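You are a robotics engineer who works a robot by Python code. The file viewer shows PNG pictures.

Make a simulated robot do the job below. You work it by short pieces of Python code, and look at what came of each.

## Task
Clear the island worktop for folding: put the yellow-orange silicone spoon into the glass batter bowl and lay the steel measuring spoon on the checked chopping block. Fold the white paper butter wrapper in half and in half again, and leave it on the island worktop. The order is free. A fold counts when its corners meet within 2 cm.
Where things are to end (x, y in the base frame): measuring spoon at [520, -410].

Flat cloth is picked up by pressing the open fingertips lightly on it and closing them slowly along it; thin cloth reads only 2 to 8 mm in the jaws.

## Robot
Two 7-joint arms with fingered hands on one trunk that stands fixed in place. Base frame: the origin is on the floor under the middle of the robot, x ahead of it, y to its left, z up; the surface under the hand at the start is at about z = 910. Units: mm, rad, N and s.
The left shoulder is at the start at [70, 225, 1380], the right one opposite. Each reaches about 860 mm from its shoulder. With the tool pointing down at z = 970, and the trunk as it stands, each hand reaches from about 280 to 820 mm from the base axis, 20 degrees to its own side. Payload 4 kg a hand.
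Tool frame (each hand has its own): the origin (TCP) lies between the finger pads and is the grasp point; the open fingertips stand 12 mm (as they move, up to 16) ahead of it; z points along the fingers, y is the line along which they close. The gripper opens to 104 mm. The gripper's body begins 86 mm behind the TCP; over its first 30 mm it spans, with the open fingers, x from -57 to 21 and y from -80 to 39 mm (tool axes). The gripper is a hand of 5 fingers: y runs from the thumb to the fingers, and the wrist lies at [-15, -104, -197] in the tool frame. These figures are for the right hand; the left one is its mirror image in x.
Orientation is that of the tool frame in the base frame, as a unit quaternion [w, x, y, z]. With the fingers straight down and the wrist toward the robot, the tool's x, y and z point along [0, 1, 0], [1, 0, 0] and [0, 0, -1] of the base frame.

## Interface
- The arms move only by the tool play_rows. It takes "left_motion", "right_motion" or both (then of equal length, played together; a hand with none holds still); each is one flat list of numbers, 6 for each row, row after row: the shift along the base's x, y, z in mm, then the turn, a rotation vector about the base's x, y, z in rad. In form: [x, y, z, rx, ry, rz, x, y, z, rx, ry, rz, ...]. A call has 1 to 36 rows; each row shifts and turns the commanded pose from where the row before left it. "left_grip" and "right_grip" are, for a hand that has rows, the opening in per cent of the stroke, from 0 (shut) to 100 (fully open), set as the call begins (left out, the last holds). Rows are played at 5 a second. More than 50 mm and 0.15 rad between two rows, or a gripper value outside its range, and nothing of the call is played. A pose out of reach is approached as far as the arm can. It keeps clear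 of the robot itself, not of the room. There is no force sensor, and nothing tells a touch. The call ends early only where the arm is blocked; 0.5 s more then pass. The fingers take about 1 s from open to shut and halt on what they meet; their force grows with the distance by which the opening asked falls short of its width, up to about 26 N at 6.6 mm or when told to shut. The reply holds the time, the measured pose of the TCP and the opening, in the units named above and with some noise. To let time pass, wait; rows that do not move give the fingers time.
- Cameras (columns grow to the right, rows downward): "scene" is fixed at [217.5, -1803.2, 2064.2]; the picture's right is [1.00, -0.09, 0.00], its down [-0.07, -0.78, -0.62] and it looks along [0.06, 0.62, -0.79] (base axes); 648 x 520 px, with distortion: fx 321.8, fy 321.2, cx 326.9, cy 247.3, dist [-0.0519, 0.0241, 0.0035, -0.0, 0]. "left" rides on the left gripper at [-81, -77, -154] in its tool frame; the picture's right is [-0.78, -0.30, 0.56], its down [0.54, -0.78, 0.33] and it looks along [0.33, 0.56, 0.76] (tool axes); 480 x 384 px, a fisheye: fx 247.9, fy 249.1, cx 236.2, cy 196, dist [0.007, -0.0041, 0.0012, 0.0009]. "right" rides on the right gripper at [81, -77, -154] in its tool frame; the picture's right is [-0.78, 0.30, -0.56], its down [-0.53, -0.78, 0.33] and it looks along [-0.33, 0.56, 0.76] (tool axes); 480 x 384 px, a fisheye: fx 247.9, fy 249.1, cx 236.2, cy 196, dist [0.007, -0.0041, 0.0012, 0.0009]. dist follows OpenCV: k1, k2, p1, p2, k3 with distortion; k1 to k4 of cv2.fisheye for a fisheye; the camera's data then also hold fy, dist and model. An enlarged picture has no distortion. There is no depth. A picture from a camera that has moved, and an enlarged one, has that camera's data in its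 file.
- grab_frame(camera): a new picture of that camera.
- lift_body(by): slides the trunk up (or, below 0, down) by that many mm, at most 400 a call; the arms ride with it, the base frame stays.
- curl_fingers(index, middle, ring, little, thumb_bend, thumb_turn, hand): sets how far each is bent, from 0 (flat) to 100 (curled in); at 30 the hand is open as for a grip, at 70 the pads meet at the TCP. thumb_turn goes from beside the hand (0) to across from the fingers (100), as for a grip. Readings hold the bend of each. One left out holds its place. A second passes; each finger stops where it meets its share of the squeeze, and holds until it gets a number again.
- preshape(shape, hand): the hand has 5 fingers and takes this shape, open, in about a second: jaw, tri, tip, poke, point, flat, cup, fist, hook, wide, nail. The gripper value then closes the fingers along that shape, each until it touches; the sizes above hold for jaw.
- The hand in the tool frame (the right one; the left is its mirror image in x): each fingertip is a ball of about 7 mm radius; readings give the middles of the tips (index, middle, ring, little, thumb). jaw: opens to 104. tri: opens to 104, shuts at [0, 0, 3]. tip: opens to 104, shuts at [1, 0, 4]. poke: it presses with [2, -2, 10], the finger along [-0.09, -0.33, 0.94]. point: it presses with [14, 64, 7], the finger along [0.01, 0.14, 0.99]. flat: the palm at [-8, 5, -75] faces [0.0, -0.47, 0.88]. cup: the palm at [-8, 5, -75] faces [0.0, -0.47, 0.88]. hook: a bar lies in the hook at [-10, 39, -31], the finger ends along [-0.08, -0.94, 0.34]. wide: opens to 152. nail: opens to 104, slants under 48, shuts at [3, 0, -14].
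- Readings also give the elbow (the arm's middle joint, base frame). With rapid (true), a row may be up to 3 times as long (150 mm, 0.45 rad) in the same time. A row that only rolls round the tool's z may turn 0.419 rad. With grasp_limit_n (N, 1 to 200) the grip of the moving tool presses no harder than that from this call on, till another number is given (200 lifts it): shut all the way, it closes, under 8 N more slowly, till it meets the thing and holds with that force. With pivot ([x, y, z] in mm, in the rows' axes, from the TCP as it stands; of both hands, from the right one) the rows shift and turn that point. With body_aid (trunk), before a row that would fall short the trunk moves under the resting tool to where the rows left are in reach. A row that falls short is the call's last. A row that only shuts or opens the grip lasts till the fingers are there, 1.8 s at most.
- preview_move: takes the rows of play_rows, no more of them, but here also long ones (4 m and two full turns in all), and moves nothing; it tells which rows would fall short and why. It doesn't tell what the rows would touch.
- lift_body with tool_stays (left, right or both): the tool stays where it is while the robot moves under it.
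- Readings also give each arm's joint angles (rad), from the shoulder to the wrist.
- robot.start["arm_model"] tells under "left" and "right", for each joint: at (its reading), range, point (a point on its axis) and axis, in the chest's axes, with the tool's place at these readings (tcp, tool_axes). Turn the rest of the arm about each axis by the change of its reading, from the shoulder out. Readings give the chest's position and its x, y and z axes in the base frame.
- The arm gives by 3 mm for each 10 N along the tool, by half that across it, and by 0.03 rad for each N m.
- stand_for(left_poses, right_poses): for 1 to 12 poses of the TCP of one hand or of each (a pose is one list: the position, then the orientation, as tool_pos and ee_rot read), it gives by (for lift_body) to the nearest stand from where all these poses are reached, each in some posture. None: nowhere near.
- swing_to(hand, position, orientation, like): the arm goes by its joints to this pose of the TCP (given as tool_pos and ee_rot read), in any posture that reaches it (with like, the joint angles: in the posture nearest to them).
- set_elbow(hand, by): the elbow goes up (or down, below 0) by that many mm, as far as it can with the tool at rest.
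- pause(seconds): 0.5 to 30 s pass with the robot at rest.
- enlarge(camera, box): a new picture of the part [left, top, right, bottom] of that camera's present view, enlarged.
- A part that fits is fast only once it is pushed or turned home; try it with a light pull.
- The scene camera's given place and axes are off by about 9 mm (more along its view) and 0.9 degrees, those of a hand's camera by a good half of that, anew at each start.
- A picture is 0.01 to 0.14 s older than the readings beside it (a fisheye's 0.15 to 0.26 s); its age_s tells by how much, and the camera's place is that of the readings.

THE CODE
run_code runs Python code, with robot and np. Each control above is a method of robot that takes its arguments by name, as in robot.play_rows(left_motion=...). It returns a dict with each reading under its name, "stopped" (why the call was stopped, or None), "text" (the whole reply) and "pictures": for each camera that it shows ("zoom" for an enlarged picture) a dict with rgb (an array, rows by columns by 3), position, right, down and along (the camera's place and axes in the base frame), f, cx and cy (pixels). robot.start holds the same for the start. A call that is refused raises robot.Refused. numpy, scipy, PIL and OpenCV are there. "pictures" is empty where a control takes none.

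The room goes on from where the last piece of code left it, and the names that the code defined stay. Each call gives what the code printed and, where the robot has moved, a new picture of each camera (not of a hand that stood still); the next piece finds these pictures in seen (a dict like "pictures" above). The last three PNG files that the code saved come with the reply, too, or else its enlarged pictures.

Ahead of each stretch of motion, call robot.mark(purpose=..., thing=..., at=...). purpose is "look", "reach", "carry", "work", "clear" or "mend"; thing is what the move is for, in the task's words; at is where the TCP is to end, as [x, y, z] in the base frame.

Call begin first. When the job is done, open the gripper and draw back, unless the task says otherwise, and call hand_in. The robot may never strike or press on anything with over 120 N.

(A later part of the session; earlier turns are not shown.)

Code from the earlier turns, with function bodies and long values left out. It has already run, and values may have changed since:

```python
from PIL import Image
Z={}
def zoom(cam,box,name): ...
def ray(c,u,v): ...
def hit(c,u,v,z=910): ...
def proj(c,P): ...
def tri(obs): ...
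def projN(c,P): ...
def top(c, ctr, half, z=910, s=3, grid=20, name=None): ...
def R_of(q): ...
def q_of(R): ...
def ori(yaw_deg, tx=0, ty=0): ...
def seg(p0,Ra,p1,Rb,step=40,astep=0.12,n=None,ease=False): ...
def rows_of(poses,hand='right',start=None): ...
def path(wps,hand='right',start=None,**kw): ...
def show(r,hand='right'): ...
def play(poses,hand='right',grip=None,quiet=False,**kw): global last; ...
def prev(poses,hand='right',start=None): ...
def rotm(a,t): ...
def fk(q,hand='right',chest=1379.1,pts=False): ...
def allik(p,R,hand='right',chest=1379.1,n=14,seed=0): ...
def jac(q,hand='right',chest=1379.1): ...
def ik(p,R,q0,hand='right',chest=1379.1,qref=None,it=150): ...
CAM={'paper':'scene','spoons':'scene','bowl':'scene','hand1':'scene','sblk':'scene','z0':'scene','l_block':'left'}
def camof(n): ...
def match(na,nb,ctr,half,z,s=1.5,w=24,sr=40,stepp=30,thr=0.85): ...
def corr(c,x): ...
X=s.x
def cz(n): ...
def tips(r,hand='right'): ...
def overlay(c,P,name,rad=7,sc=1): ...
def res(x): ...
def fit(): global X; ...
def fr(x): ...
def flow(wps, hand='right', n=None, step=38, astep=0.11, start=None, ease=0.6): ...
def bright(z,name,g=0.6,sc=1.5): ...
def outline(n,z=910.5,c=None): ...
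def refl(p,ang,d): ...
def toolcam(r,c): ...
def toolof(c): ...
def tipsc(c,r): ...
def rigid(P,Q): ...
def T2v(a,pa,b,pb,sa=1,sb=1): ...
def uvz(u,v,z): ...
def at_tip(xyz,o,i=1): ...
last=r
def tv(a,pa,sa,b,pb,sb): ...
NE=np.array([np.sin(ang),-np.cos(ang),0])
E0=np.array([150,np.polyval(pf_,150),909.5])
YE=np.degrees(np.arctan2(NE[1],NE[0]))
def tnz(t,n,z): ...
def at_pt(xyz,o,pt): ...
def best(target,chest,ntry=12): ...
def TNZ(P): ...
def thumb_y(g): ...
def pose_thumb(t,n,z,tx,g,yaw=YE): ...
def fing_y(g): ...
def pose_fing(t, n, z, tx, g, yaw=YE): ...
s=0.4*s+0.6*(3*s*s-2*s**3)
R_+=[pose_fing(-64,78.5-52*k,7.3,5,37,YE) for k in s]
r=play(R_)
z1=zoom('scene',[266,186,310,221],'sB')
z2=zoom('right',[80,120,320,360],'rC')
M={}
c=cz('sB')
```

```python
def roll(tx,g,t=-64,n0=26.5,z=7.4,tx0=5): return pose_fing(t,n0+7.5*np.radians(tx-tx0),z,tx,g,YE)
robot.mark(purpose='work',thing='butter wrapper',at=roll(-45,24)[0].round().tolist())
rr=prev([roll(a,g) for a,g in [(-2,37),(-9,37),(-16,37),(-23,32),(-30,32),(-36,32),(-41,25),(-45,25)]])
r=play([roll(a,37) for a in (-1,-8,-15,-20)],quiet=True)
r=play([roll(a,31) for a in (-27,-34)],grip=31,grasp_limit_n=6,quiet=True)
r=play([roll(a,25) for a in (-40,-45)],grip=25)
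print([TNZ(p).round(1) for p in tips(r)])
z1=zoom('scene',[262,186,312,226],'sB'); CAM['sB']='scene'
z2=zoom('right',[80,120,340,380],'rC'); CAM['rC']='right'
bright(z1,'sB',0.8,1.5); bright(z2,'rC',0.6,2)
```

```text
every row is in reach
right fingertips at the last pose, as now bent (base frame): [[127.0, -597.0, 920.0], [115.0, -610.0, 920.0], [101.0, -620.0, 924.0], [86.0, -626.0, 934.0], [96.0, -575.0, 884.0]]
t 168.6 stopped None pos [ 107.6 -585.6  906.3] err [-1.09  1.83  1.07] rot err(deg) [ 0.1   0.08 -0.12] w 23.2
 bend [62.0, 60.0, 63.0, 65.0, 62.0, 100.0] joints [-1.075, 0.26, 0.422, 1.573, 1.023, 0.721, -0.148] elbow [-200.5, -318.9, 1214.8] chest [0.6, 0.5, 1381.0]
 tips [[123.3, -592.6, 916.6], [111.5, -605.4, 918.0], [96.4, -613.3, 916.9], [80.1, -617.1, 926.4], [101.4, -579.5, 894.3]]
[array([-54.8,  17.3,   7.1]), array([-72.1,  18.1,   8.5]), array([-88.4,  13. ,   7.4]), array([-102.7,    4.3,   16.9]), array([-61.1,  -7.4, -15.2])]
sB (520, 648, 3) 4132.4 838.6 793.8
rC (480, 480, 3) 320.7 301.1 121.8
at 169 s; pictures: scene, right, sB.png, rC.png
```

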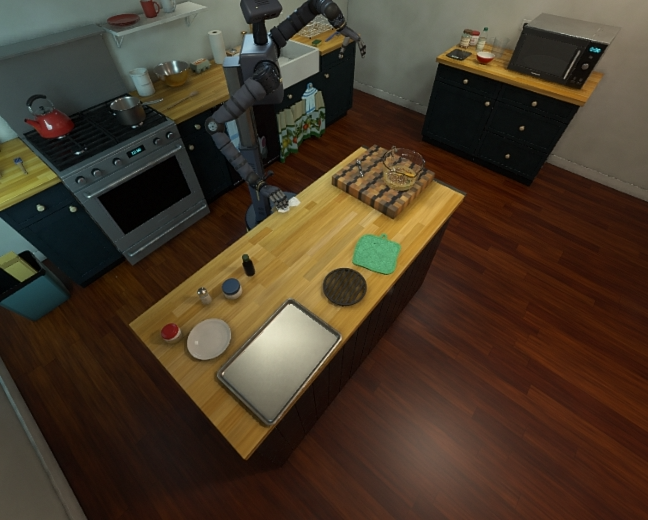

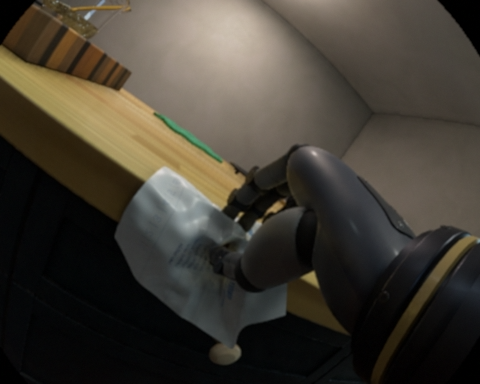

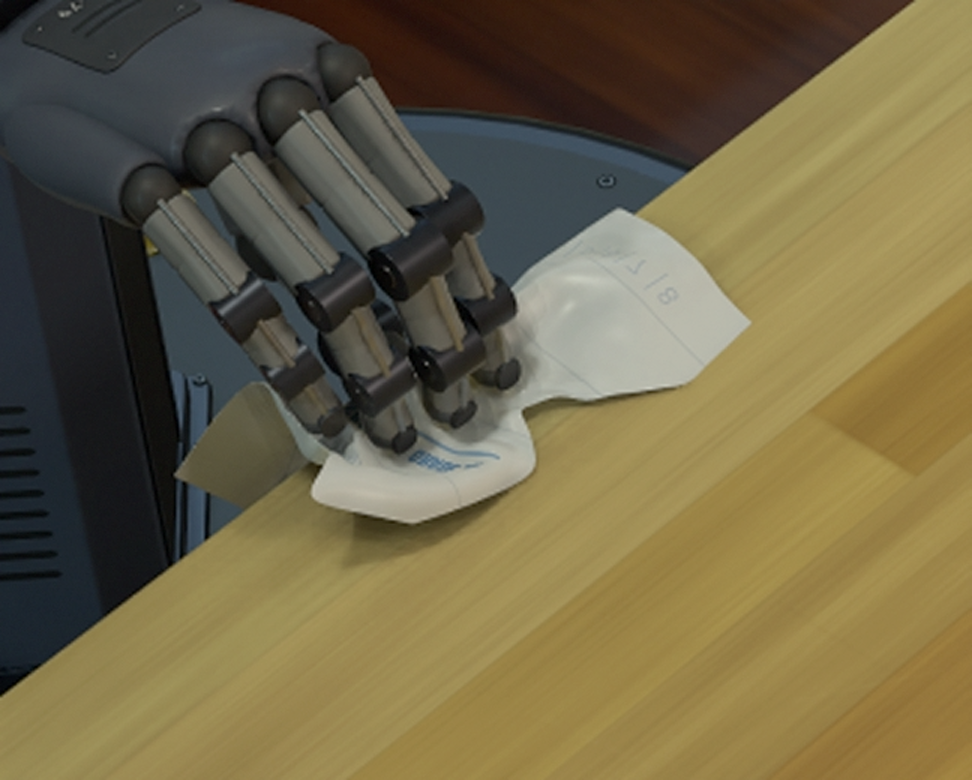

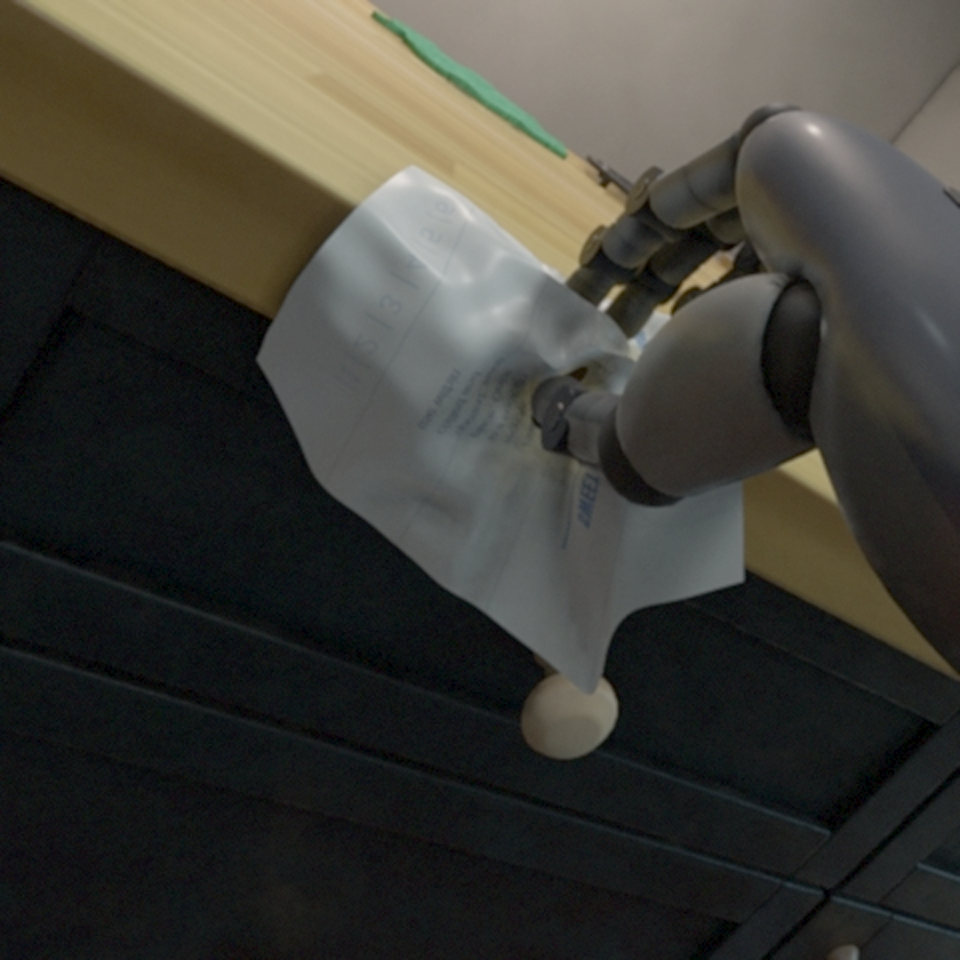

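```python
for nm,a,b in [('N',(175,475),(744,582)),('apex+',(618,208),(412,166)),('6',(607,247),(447,207))]:
    P,e=tv('sB',a,1.5,'rC',b,2); print(nm,TNZ(P).round(),round(e,1))
def hitn(c,u,v,n):
    d=ray(c,u,v); p=np.array(c['position'],float); return p+d*(n-(p-E0)@NE)/(d@NE)
c=cz('rC')
for nm,a in [('I',(257,360)),('L',(592,692)),('3',(392,305)),('5',(432,237)),('keep end',(505,362)),('line start',(563,547)),('K',(455,592))]:
    print(nm,[TNZ(hitn(c,a[0]/2,a[1]/2,n)).round() for n in (0,-6,-12)])
c=cz('sB')
for nm,a,zs in [('F',(751,323),(3,8)),('E',(690,384),(3,8)),('D',(522,410),(1,5)),('A',(312,495),(15,25,35)),('B',(415,523),(10,20)),('Bshadow',(425,555),(0,)),('Ashadow',(340,565),(0,))]:
    print(nm,[TNZ(hit(c,a[0]/1.5,a[1]/1.5,909.5+z)).round() for z in zs])
z3=zoom('right',[180,190,280,290],'rD'); bright(z3,'rD',0.5,1.8)
z4=zoom('scene',[272,198,296,217],'sC'); CAM['sC']='scene'; bright(z4,'sC',0.8,1.3)
```

```text
N [-124.  -40.  -20.] 0.4
apex+ [ 4.  7. 15.] 2.2
6 [-9. 12. 10.] 0.1
I [array([ 10.,   0., -50.]), array([ 10.,  -6., -46.]), array([ 10., -12., -43.])]
L [array([-149.,    0., -109.]), array([-143.,   -6., -103.]), array([-138.,  -12.,  -98.])]
3 [array([-10.,   0., -18.]), array([-10.,  -6., -15.]), array([ -9., -12., -13.])]
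5 [array([-9.,  0.,  4.]), array([-8., -6.,  6.]), array([ -7., -12.,   8.])]
keep end [array([-46.,  -0., -16.]), array([-44.,  -6., -13.]), array([-42., -12., -11.])]
line start [array([-101.,    0.,  -62.]), array([-97.,  -6., -57.]), array([-92., -12., -53.])]
K [array([-80.,  -0., -93.]), array([-77.,  -6., -87.]), array([-73., -12., -82.])]
F [array([-0., 56.,  3.]), array([-4., 60.,  8.])]
E [array([-27.,  59.,   3.]), array([-31.,  63.,   8.])]
D [array([-61.,  31.,   1.]), array([-64.,  34.,   5.])]
A [array([-128.,   22.,   15.]), array([-134.,   30.,   25.]), array([-140.,   38.,   35.])]
B [array([-115.,   46.,   10.]), array([-121.,   53.,   20.])]
Bshadow [array([-115.,   48.,    0.])]
Ashadow [array([-131.,   34.,    0.])]
rD (480, 480, 3) 1117.8 270.3 28.0
sC (520, 648, 3) 4795.6 964.8 855.8
at 169 s; pictures: rD.png, sC.png
```

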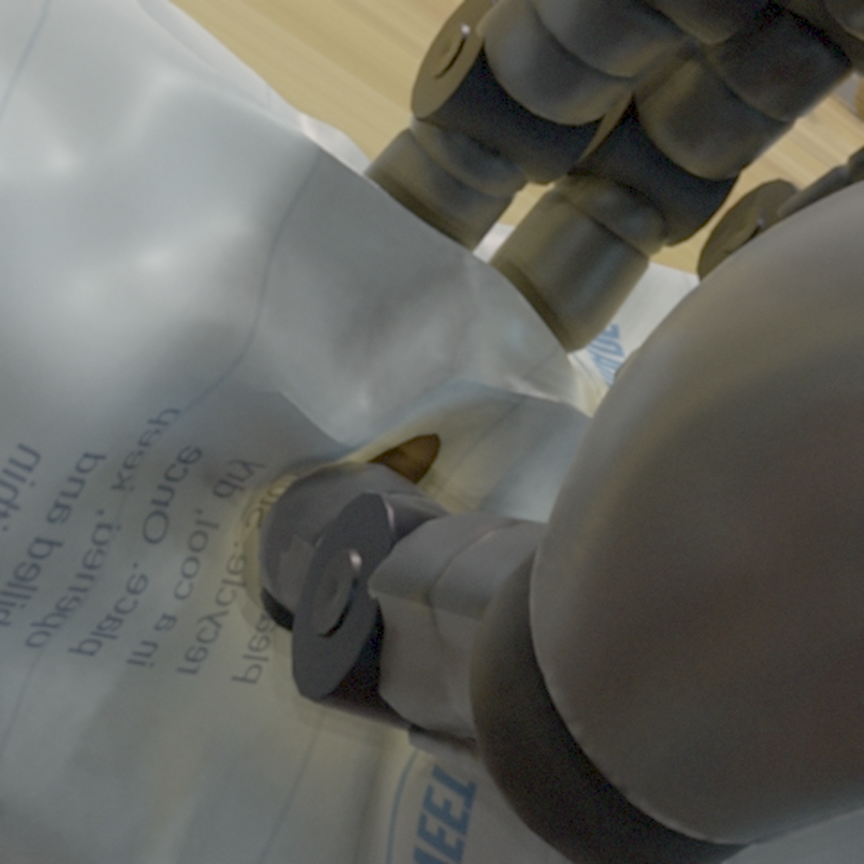

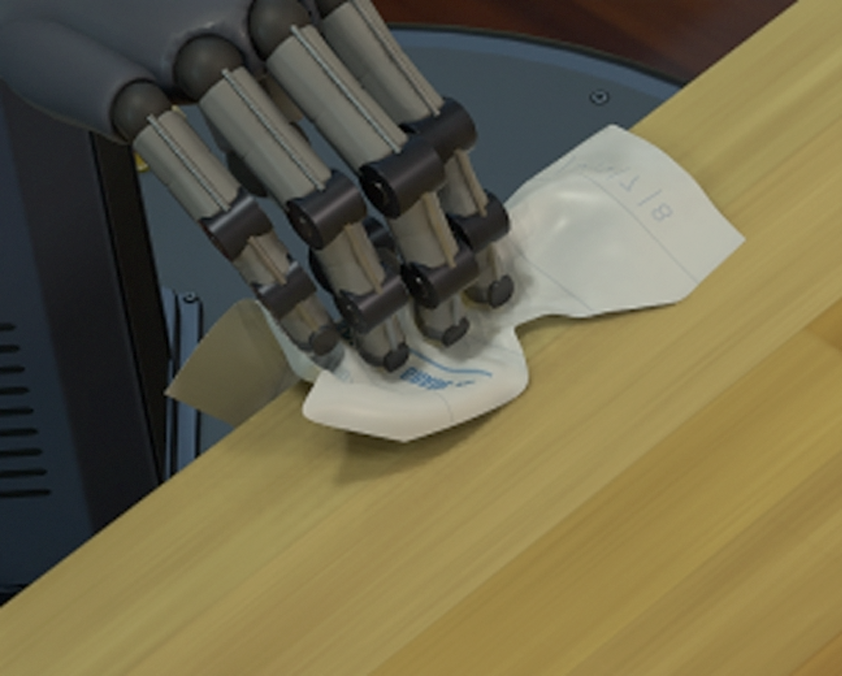

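```python
robot.mark(purpose='mend',thing='butter wrapper',at=pose_fing(-56,76,32,5,37,YE)[0].round().tolist())
r=play([roll(a,31) for a in (-40,-33,-26)],grip=31,grasp_limit_n=200,quiet=True)
R_=[roll(a,37) for a in (-19,-12,-5,1,5)]
s=np.arange(1,8)/7; s=0.4*s+0.6*(3*s*s-2*s**3)
R_+=[pose_fing(-64+54*k,26.5+52*k,7.3,5,37,YE) for k in s]
R_+=[pose_fing(t,78.5,z,5,37,YE) for t,z in [(-10,13),(-10,28),(-18,42),(-36,47),(-50,47),(-56,46)]]
r=play(R_,grip=37)
print([TNZ(p).round(1) for p in tips(r)])
z1=zoom('scene',[276,184,320,219],'sB'); CAM['sB']='scene'
z2=zoom('right',[50,120,290,360],'rC'); CAM['rC']='right'
bright(z1,'sB',0.8,1.5); bright(z2,'rC',0.7,2)
```

```text
t 174.3 stopped None pos [ 148.3 -615.6  961.1] err [-0.8   1.22 -0.17] rot err(deg) [0.16 0.11 0.05] w 38.9
 bend [55.0, 55.0, 55.0, 55.0, 55.0, 100.0] joints [-0.742, 0.293, 1.084, 1.913, 0.775, -1.134, 0.01] elbow [-133.3, -337.7, 1144.1] chest [-0.0, 0.6, 1380.4]
 tips [[170.3, -629.9, 954.3], [158.4, -640.8, 955.4], [145.9, -652.9, 957.7], [139.5, -665.8, 969.9], [128.9, -596.1, 960.7]]
[array([-47.7,  76.9,  44.8]), array([-63.8,  76.2,  45.9]), array([-81.2,  76.1,  48.2]), array([-94.8,  80.7,  60.4]), array([-53.2,  23.7,  51.2])]
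sB (520, 648, 3) 4711.6 748.8 934.8
rC (480, 480, 3) 339.3 391.8 134.7
at 176 s; pictures: scene, right, sB.png, rC.png
```

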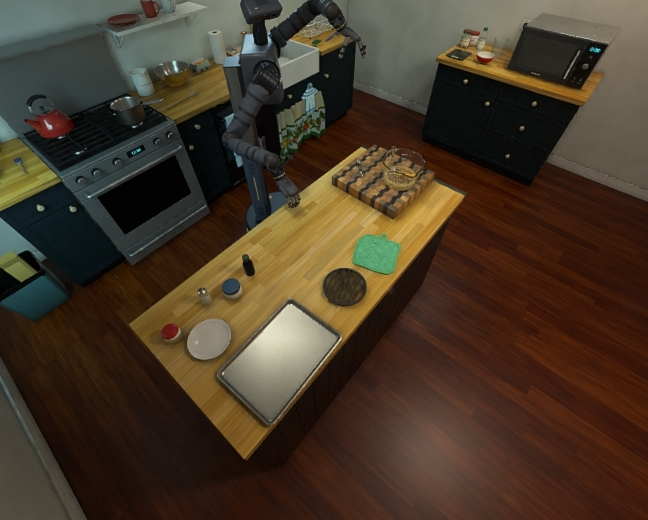

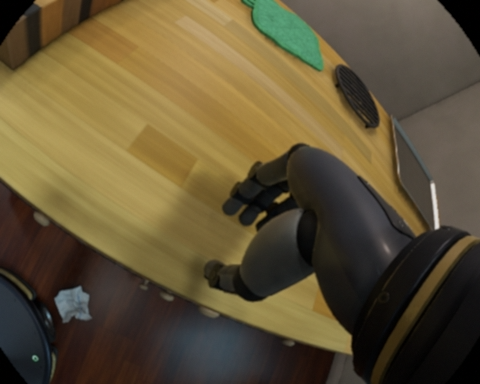

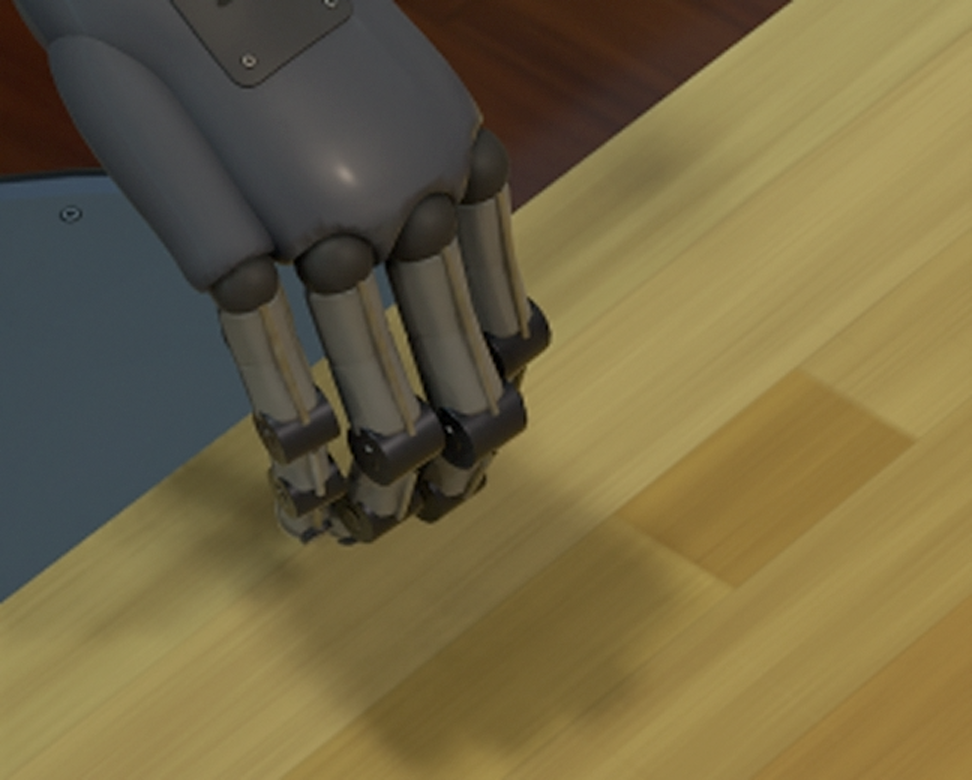

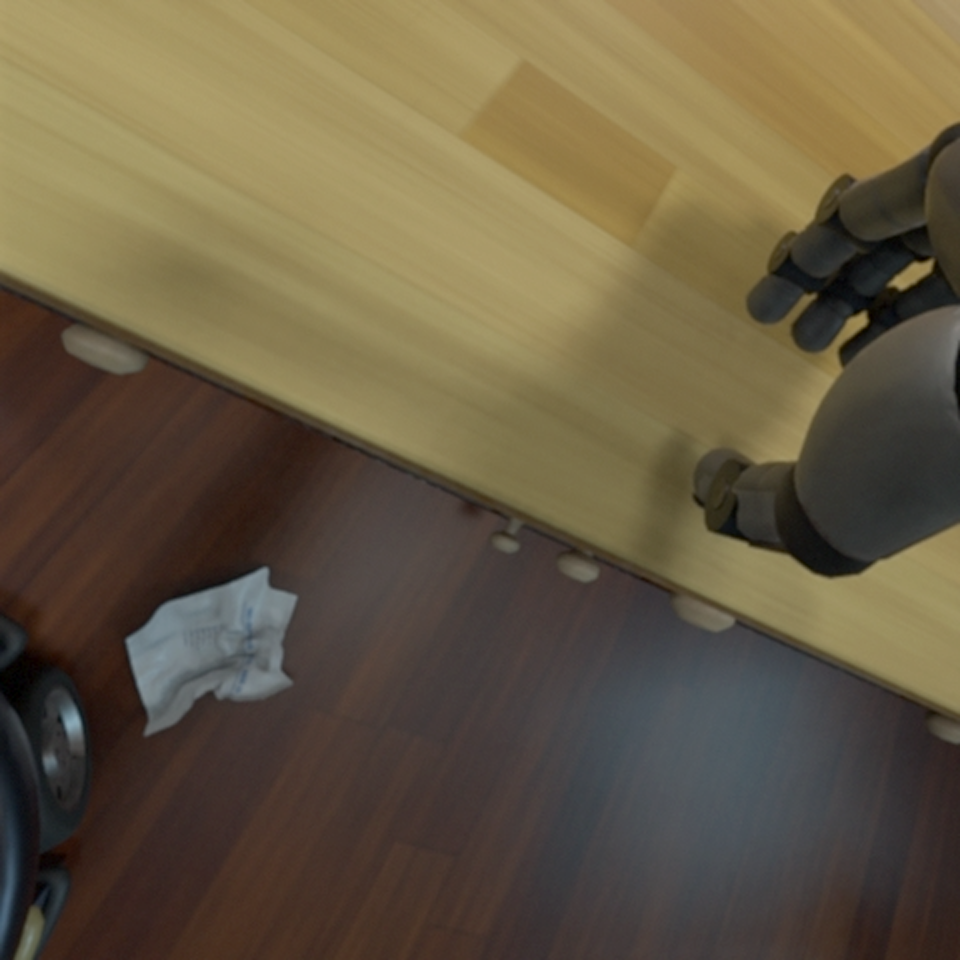

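```python
z2=zoom('right',[35,265,115,345],'rD'); CAM['rD']='right'; bright(z2,'rD',0.6,2)
c=cz('rC')
for nm,a in [('a',(267,568)),('b',(297,596)),('c',(291,683)),('d',(145,735)),('e',(126,637)),('ctr',(215,650)),('wheel',(60,840)),('wheel2',(85,760))]:
    print(nm,hit(c,a[0]/2,a[1]/2,8).round(),TNZ(hit(c,a[0]/2,a[1]/2,8)).round())
r=robot.grab_frame(camera='left'); L=r['pictures']['left']
r=robot.grab_frame(camera='right'); Rr=r['pictures']['right']; cR=corr(Rr,X[6:12])
im=top(cR,(100,-300),500,z=0,s=0.9,grid=100); Image.fromarray((255*(im/255.)**0.6).astype('uint8')).save('floorR.png')
im=top(L,(100,-300),500,z=0,s=0.9,grid=100); Image.fromarray((255*(im/255.)**0.6).astype('uint8')).save('floorL.png')
```

```text
rD (480, 480, 3) 670.7 846.3 -176.0
a [  93. -419.    8.] [  46. -127. -902.]
b [  48. -442.    8.] [  -2. -143. -902.]
c [ -48. -418.    8.] [ -53. -227. -902.]
d [ -34. -286.    8.] [  49. -311. -902.]
e [  74. -287.    8.] [ 126. -235. -902.]
ctr [  23. -357.    8.] [  40. -220. -902.]
wheel [ -98. -210.    8.] [  57. -410. -902.]
wheel2 [ -33. -238.    8.] [  84. -345. -902.]
at 176 s; pictures: rD.png, floorR.png, floorL.png
```

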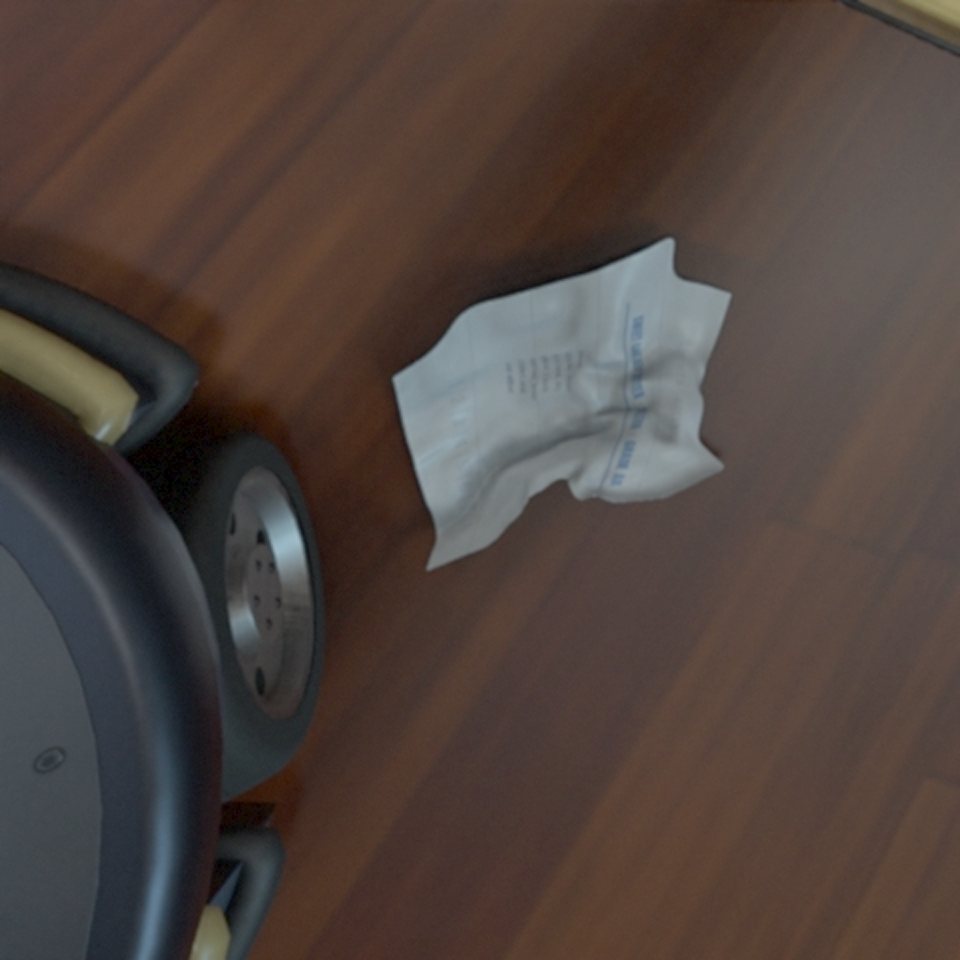

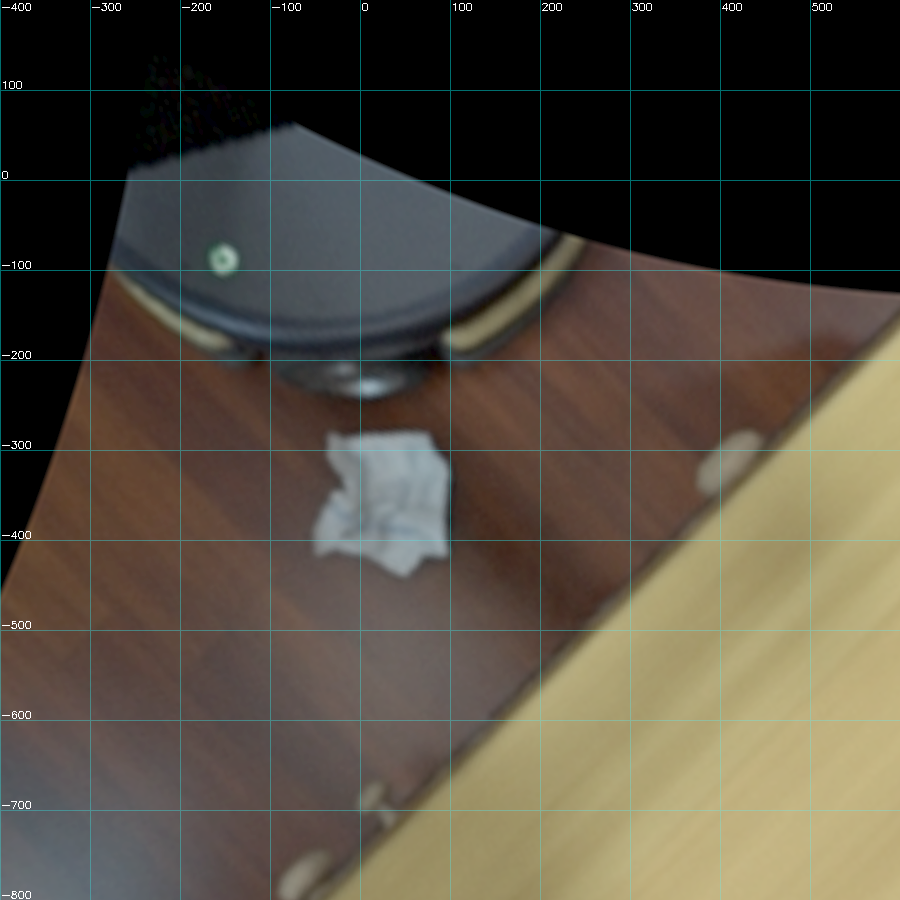

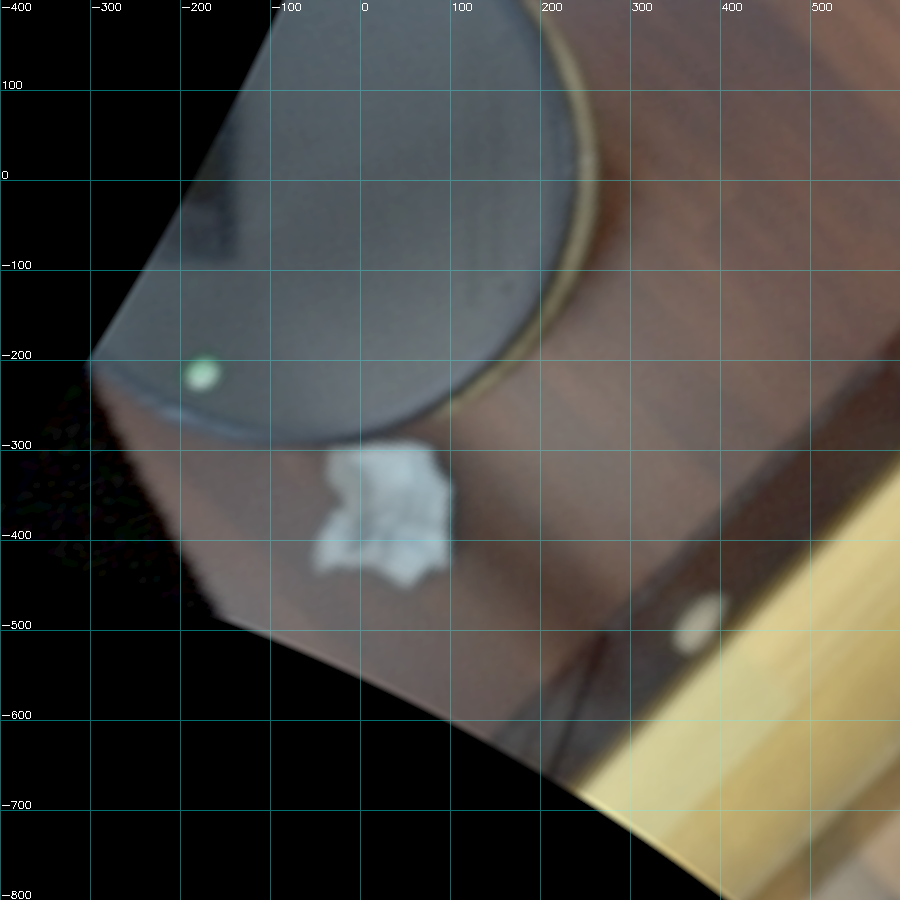

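```python
r=robot.grab_frame(camera='scene'); c=corr(r['pictures']['scene'],X[:6])
im=top(c,(100,100),900,z=909.5,s=0.55,grid=100); Image.fromarray((255*(im/255.)**0.6).astype('uint8')).save('room.png')
im=top(L,(500,-50),400,z=909.5,s=1,grid=50); Image.fromarray((255*(im/255.)**0.6).astype('uint8')).save('leftTop.png')
q=np.array(last['right_joint angles']); print(fk(q,pts=True)[2].round())
print(fk(np.array(last['left_joint angles']),'left',pts=True)[2].round())
for yaw in (180,0,90,-90):
    for tx in (0,25):
        pose=list(np.array([-25,-370,30.]))+list(q_of(ori(yaw,tx)))
        try:
            rr=robot.stand_for(right_poses=[pose]); print(yaw,tx,rr['text'][:200])
        except Exception as e: print(yaw,tx,e)
```

```text
[[  70. -155. 1379.]
 [  70. -225. 1379.]
 [   6. -253. 1309.]
 [-133. -337. 1144.]
 [ -72. -418. 1141.]
 [  76. -565. 1166.]
 [  97. -586. 1119.]]
[[  70.  155. 1379.]
 [  70.  225. 1379.]
 [ 151.  250. 1430.]
 [ 345.  290. 1551.]
 [ 373.  195. 1573.]
 [ 398.  -13. 1597.]
 [ 431.  -13. 1553.]]
180 0 by: -700.0
180 25 by: -700.0
0 0 by: -800.0
0 25 by: -700.0
90 0 by: -800.0
90 25 by: -700.0
-90 0 by: None
-90 25 by: -700.0
at 176 s; pictures: scene, room.png, leftTop.png
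```

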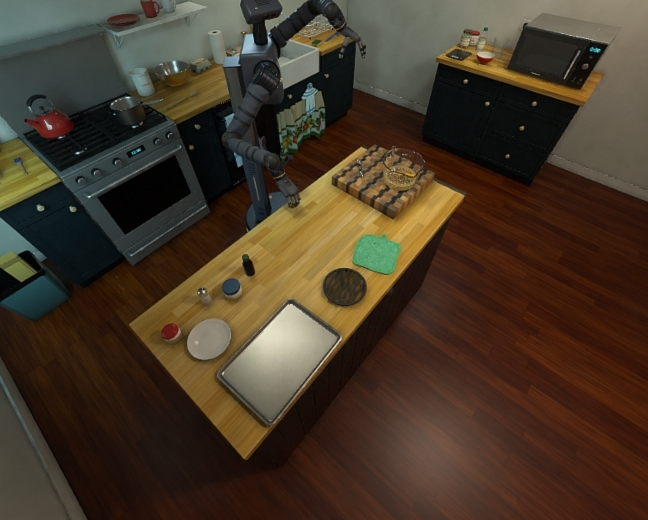

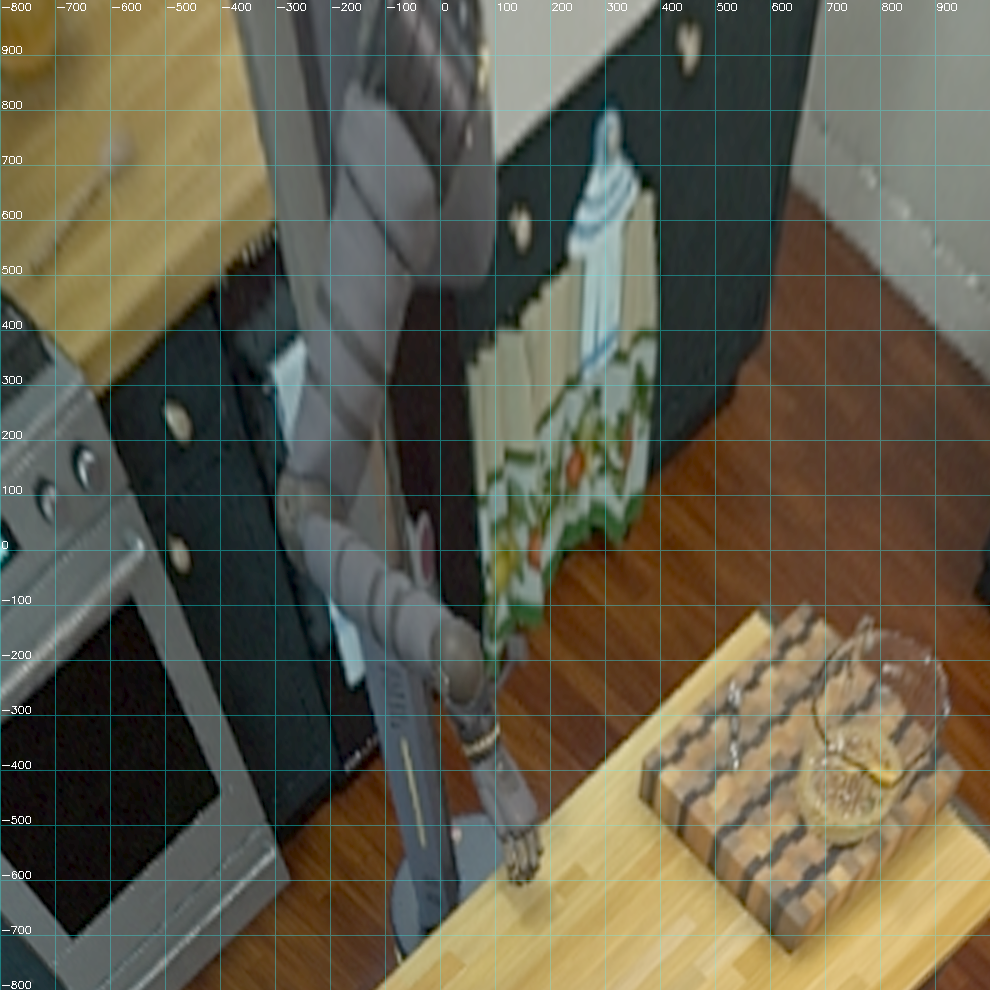

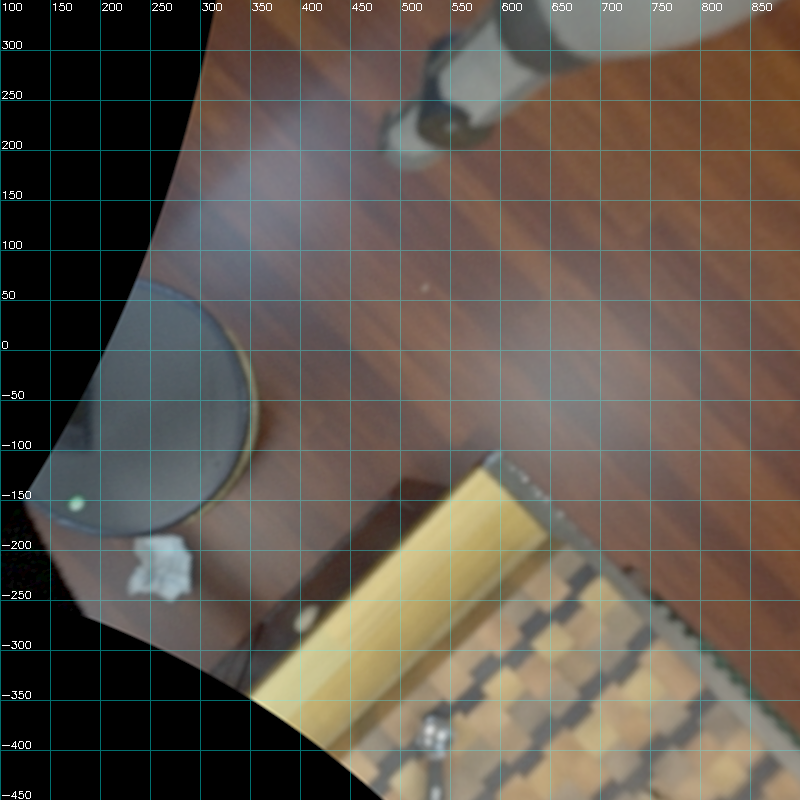

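```python
q0=np.array(last['right_joint angles'])
def walk(poses,q,chest=1379.1,every=2):
    for i,(p,R) in enumerate(poses):
        q,e=ik(p,R,q,chest=chest,it=60)
        if i%every==every-1 or i==len(poses)-1:
            a,b,Pj=fk(q,chest=chest,pts=True); cam=a+b@np.array([81,-77,-154.])
            print(np.round(p),q.round(2),round(e,1),'elb',Pj[3].round(),'wr',Pj[5].round(),'cam',cam.round(),'n',[int(TNZ(x)[1]) for x in (Pj[3],Pj[5],cam)])
    return q
for yaw in (-180,0,90):
    print('--- yaw',yaw)
    ys=[YE+(yaw-YE)*k for k in (0.25,0.6,1)]
    P=flow([(np.array([100,-560,985.]),ori(ys[0],5)),(np.array([30,-460,960.]),ori(ys[1],8)),(np.array([-20,-390,880.]),ori(ys[2],12))])
    q=walk(P,q0,every=5)
    P2=flow([(np.array([-30,-385,730.]),ori(yaw,20))],start=P[-1])
    walk(P2,q,every=9)
```

```text
--- yaw -180
[ 123. -588.  979.] [-0.7   0.14  1.13  2.11  0.54 -1.28  0.32] 0.0 elb [-133. -289. 1127.] wr [  70. -517. 1185.] cam [ 167. -495. 1139.] n [-378, -73, -21]
[  79. -531.  982.] [-0.61 -0.11  1.15  2.32  0.19 -1.48  0.68] 0.0 elb [-112. -207. 1103.] wr [  67. -447. 1189.] cam [ 162. -474. 1143.] n [-421, -126, -39]
[  30. -460.  960.] [-0.48 -0.39  1.19  2.41 -0.12 -1.61  1.02] 0.0 elb [ -68. -117. 1099.] wr [  63. -390. 1170.] cam [ 128. -463. 1123.] n [-455, -169, -71]
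[  -2. -415.  923.] [-0.66 -0.4   1.01  2.34 -0.11 -1.72  1.69] 2.3 elb [-112. -112. 1127.] wr [  54. -374. 1136.] cam [  75. -470. 1089.] n [-489, -186, -103]
[ -18. -392.  885.] [-0.69 -0.4   0.97  2.23 -0.02 -1.74  2.08] 0.7 elb [-118. -111. 1132.] wr [  43. -375. 1099.] cam [  29. -471. 1052.] n [-494, -194, -135]
[ -20. -390.  880.] [-0.69 -0.4   0.97  2.21 -0.01 -1.74  2.11] 0.5 elb [-118. -111. 1132.] wr [  41. -375. 1095.] cam [  23. -471. 1047.] n [-494, -194, -139]
[ -30. -385.  730.] [-0.61 -0.35  0.96  1.68  0.07 -1.22  2.12] 0.0 elb [-103. -127. 1115.] wr [   1. -370.  951.] cam [ -10. -466.  901.] n [-472, -227, -166]
--- yaw 0
[  63. -508.  977.] [-1.04  0.    1.13  2.16  1.12 -1.06 -0.45] 0.0 elb [-210. -244. 1205.] wr [ -17. -486. 1185.] cam [  46. -410. 1139.] n [-465, -156, -167]
[ -14. -398.  895.] [-1.15 -0.23  0.9   2.08  1.22 -0.97 -1.15] 0.0 elb [-222. -166. 1235.] wr [ -78. -410. 1109.] cam [ -55. -315. 1061.] n [-528, -253, -305]
[ -20. -390.  880.] [-1.14 -0.23  0.87  2.04  1.22 -0.96 -1.22] 0.0 elb [-220. -164. 1233.] wr [ -81. -405. 1095.] cam [ -63. -309. 1047.] n [-528, -259, -315]
[ -30. -385.  730.] [-0.86 -0.14  0.76  1.57  0.98 -0.79 -1.28] 0.0 elb [-170. -192. 1154.] wr [ -61. -400.  951.] cam [ -50. -304.  901.] n [-473, -249, -309]
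--- yaw 90
[ 123. -588.  979.] [-0.9   0.27  1.14  1.96  1.08 -1.11 -0.35] 0.0 elb [-170. -331. 1177.] wr [  38. -562. 1185.] cam [ 103. -487. 1139.] n [-374, -64, -72]
[  79. -531.  982.] [-1.05  0.21  1.15  1.99  1.42 -1.19 -0.96] 0.0 elb [-202. -310. 1212.] wr [  -4. -549. 1189.] cam [  14. -452. 1143.] n [-412, -103, -159]
[  30. -460.  960.] [-1.15  0.14  1.04  2.03  1.5  -1.34 -1.53] 0.0 elb [-222. -289. 1238.] wr [ -23. -517. 1170.] cam [ -62. -427. 1123.] n [-441, -139, -230]
[  -2. -415.  923.] [-1.15  0.1   0.9   2.06  1.33 -1.45 -1.99] 0.0 elb [-224. -274. 1235.] wr [ -17. -482. 1135.] cam [ -97. -427. 1087.] n [-453, -159, -255]
[ -18. -392.  885.] [-1.15  0.11  0.74  2.04  1.15 -1.44 -2.27] 0.0 elb [-222. -276. 1233.] wr [  -6. -454. 1099.] cam [-101. -432. 1051.] n [-451, -172, -254]
[ -20. -390.  880.] [-1.15  0.12  0.72  2.03  1.13 -1.43 -2.3 ] 0.0 elb [-222. -277. 1233.] wr [  -5. -451. 1095.] cam [-101. -433. 1047.] n [-449, -173, -253]
[ -30. -385.  730.] [-0.9   0.06  0.54  1.59  0.85 -1.09 -2.44] 0.0 elb [-178. -256. 1162.] wr [ -15. -416.  951.] cam [-111. -405.  901.] n [-433, -205, -281]
at 176 s; pictures: none, as the robot has not moved
```

```python
u=proj(L,[25,-360,10]); print(u)
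b=[int(u[0]-28),int(u[1]-28),int(u[0]+28),int(u[1]+28)]
zl=zoom('left',b,'lA'); bright(zl,'lA',0.6,2)
zr=zoom('right',[50,281,98,329],'rD'); bright(zr,'rD',0.6,2)
```

```text
[451.48 323.3 ]
lA (480, 480, 3) 297.3 -157.7 -157.7
rD (480, 480, 3) 1158.5 1234.2 -429.9
at 176 s; pictures: lA.png, rD.png
```

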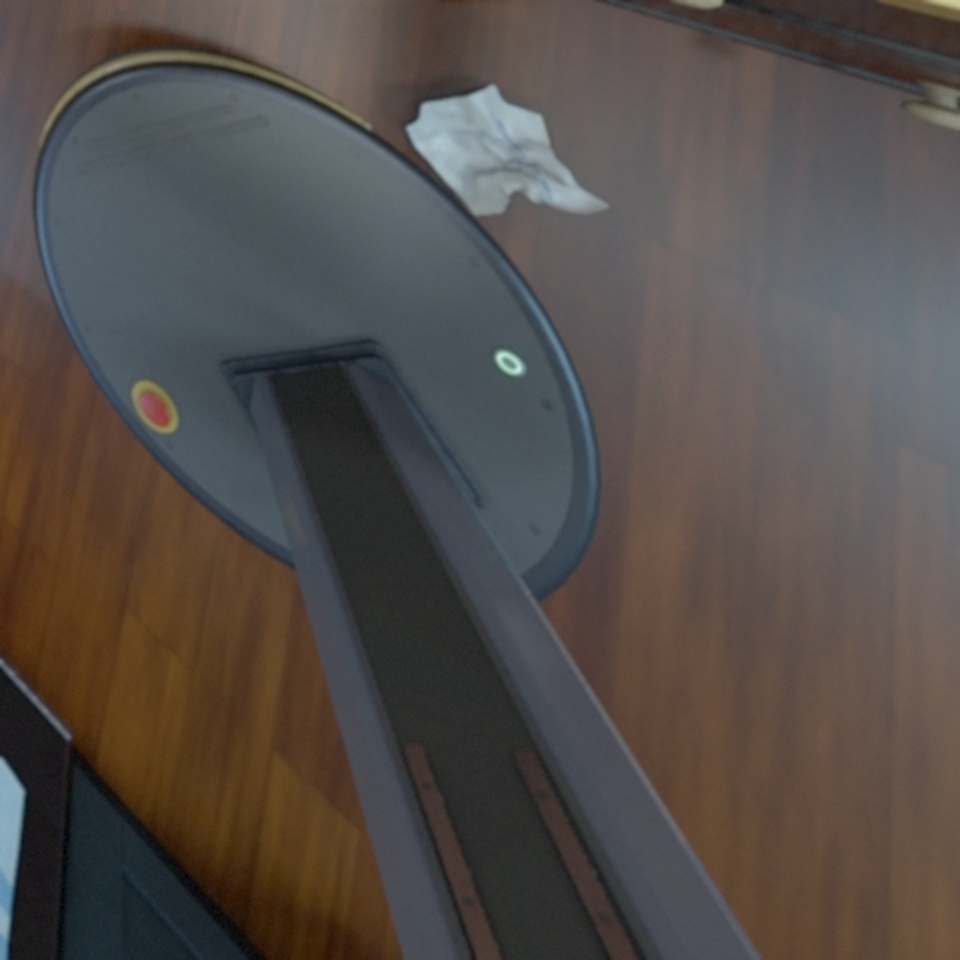

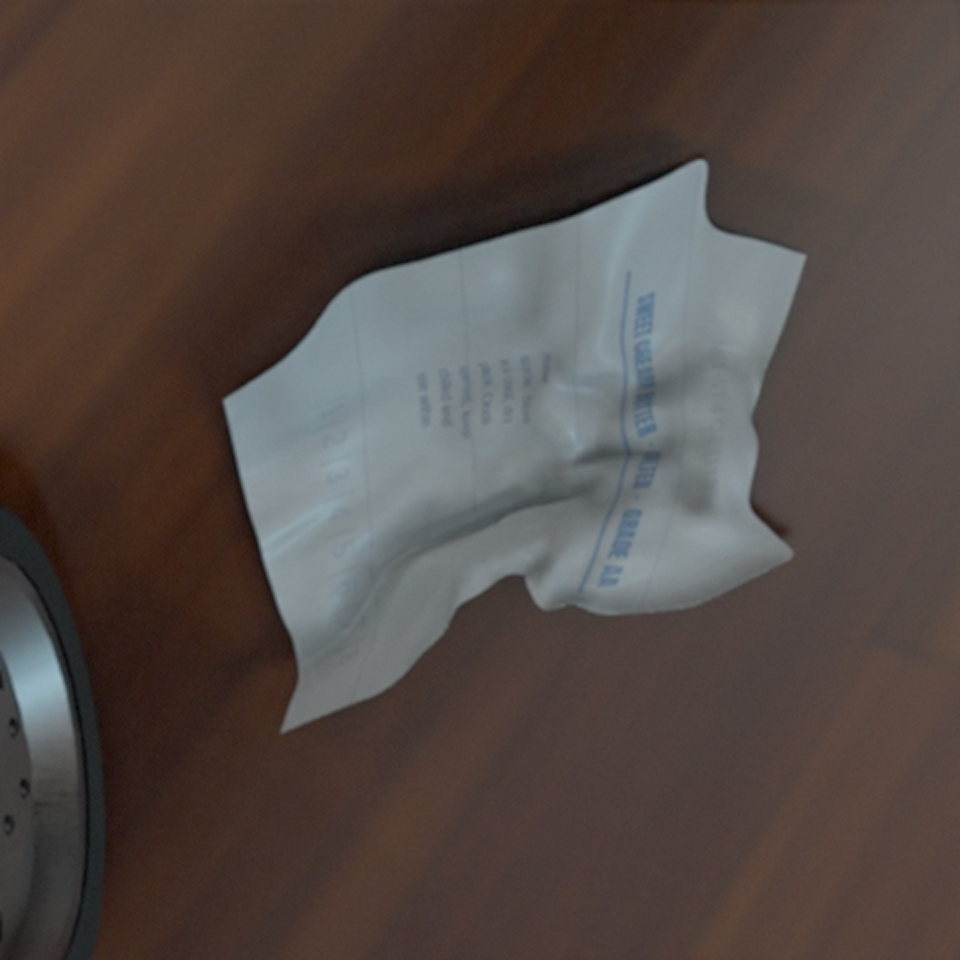

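```python
cl=Z['lA']; cr=cz('rD')
for nm,a,b in [('L',(494,84),(703,160)),('N',(542,115),(807,256)),('A',(609,206),(794,553)),('I',(405,127),(222,399)),('J',(423,102),(365,275)),('D',(517,192),(515,575)),('E',(504,212),(392,686)),('C',(531,201),(545,609)),('B',(588,213),(690,606))]:
    P,e=tri([(cl,a[0]/2,a[1]/2),(cr,b[0]/2,b[1]/2)]); print(nm,P.round(),np.round(e,1))
```

```text
L [  99. -424.   33.] [5.2 5.2]
N [  53. -445.   22.] [5.1 5.1]
A [ -38. -425.   48.] [4. 4.]
I [  79. -295.   40.] [4.3 4.3]
J [ 102. -334.   46.] [5. 5.]
D [  -9. -353.   42.] [3. 3.]
E [ -23. -322.   56.] [4.1 4.1]
C [ -22. -359.   41.] [4.4 4.4]
B [ -36. -397.   64.] [4.6 4.6]
at 176 s; pictures: none, as the robot has not moved
```

```python
ys=[YE+(-180-YE)*k for k in (0.15,0.55,1)]
P=flow([(np.array([95,-560,985.]),ori(ys[0],5)),(np.array([15,-460,950.]),ori(ys[1],8)),(np.array([-45,-400,850.]),ori(ys[2],12))],astep=0.125)
print(len(P)); rr=prev(P)
```

```text
23
every row is in reach
right fingertips at the last pose, as now bent (base frame): [[-71.0, -405.0, 841.0], [-71.0, -388.0, 842.0], [-71.0, -371.0, 843.0], [-76.0, -357.0, 856.0], [-19.0, -399.0, 853.0]]
at 176 s; pictures: scene
```

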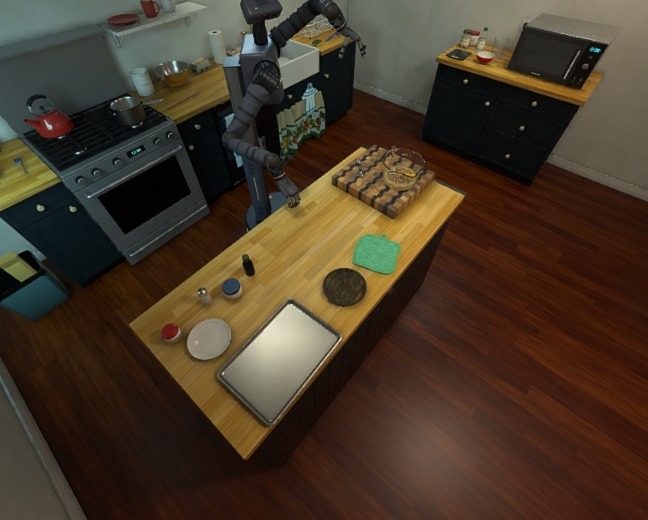

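```python
robot.mark(purpose='mend',thing='butter wrapper',at=[-35,-395,35])
r=play(P,grip=36)
q=np.array(r['right_joint angles']); Pj=fk(q,pts=True)[2]; print(Pj.round(),[int(TNZ(x)[1]) for x in Pj])
zr=zoom('right',[120,130,280,290],'rE'); CAM['rE']='right'; bright(zr,'rE',0.6,1.6)
```

```text
t 183.2 stopped None pos [ -45.5 -399.2  849. ] err [-0.5  0.8 -1. ] rot err(deg) [-0.16 -0.02 -0.02] w 37.7
 bend [56.0, 56.0, 55.0, 55.0, 55.0, 100.0] joints [0.73, -0.03, 2.562, 2.082, -0.595, -1.065, 0.597] elbow [277.9, -227.2, 1122.5] chest [-0.2, 0.6, 1380.7]
 tips [[-68.7, -405.5, 839.6], [-69.4, -387.8, 840.3], [-69.7, -371.2, 842.6], [-75.8, -357.6, 854.2], [-19.6, -398.6, 851.2]]
[[  70. -155. 1379.]
 [  70. -225. 1379.]
 [ 136. -222. 1306.]
 [ 278. -226. 1122.]
 [ 198. -280. 1090.]
 [  16. -383. 1062.]
 [  -7. -383. 1012.]] [-331, -281, -237, -134, -152, -206, -222]
rE (480, 480, 3) 664.4 354.8 194.5
at 183 s; pictures: scene, right, rE.png
```

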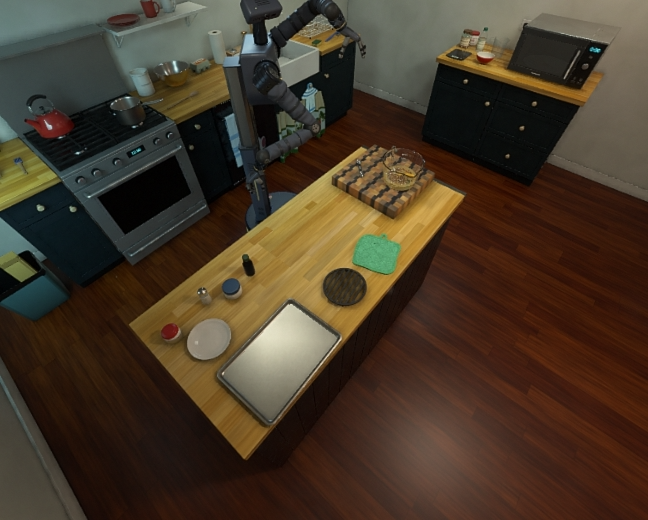

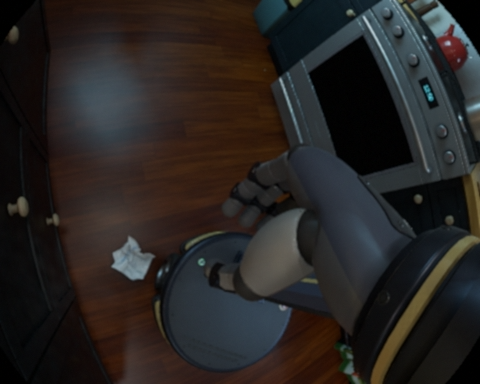

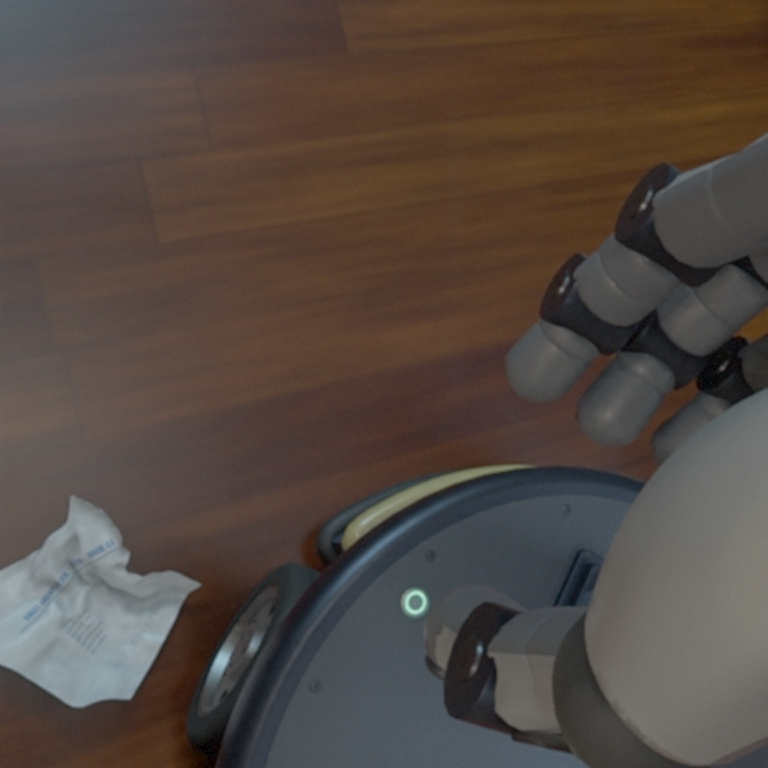

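```python
r=robot.lift_body(by=-400); print(r['stopped'],r['right_tool_pos'],r['left_tool_pos'],r['chest position'])
if not r['stopped']:
    r=robot.lift_body(by=-300); print(r['stopped'],r['right_tool_pos'],r['left_tool_pos'],r['chest position'])
last=r
zr=zoom('right',[80,130,280,330],'rF'); CAM['rF']='right'; bright(zr,'rF',0.6,2)
```

```text
None [-44.9, -399.9, 450.1] [503.0, -28.9, 1000.9] [0.7, -0.3, 979.5]
None [-45.7, -398.9, 151.0] [501.8, -29.2, 702.4] [-0.3, -0.3, 680.1]
rF (480, 480, 3) 469.5 386.9 148.4
at 193 s; pictures: scene, right, left, rF.png
```

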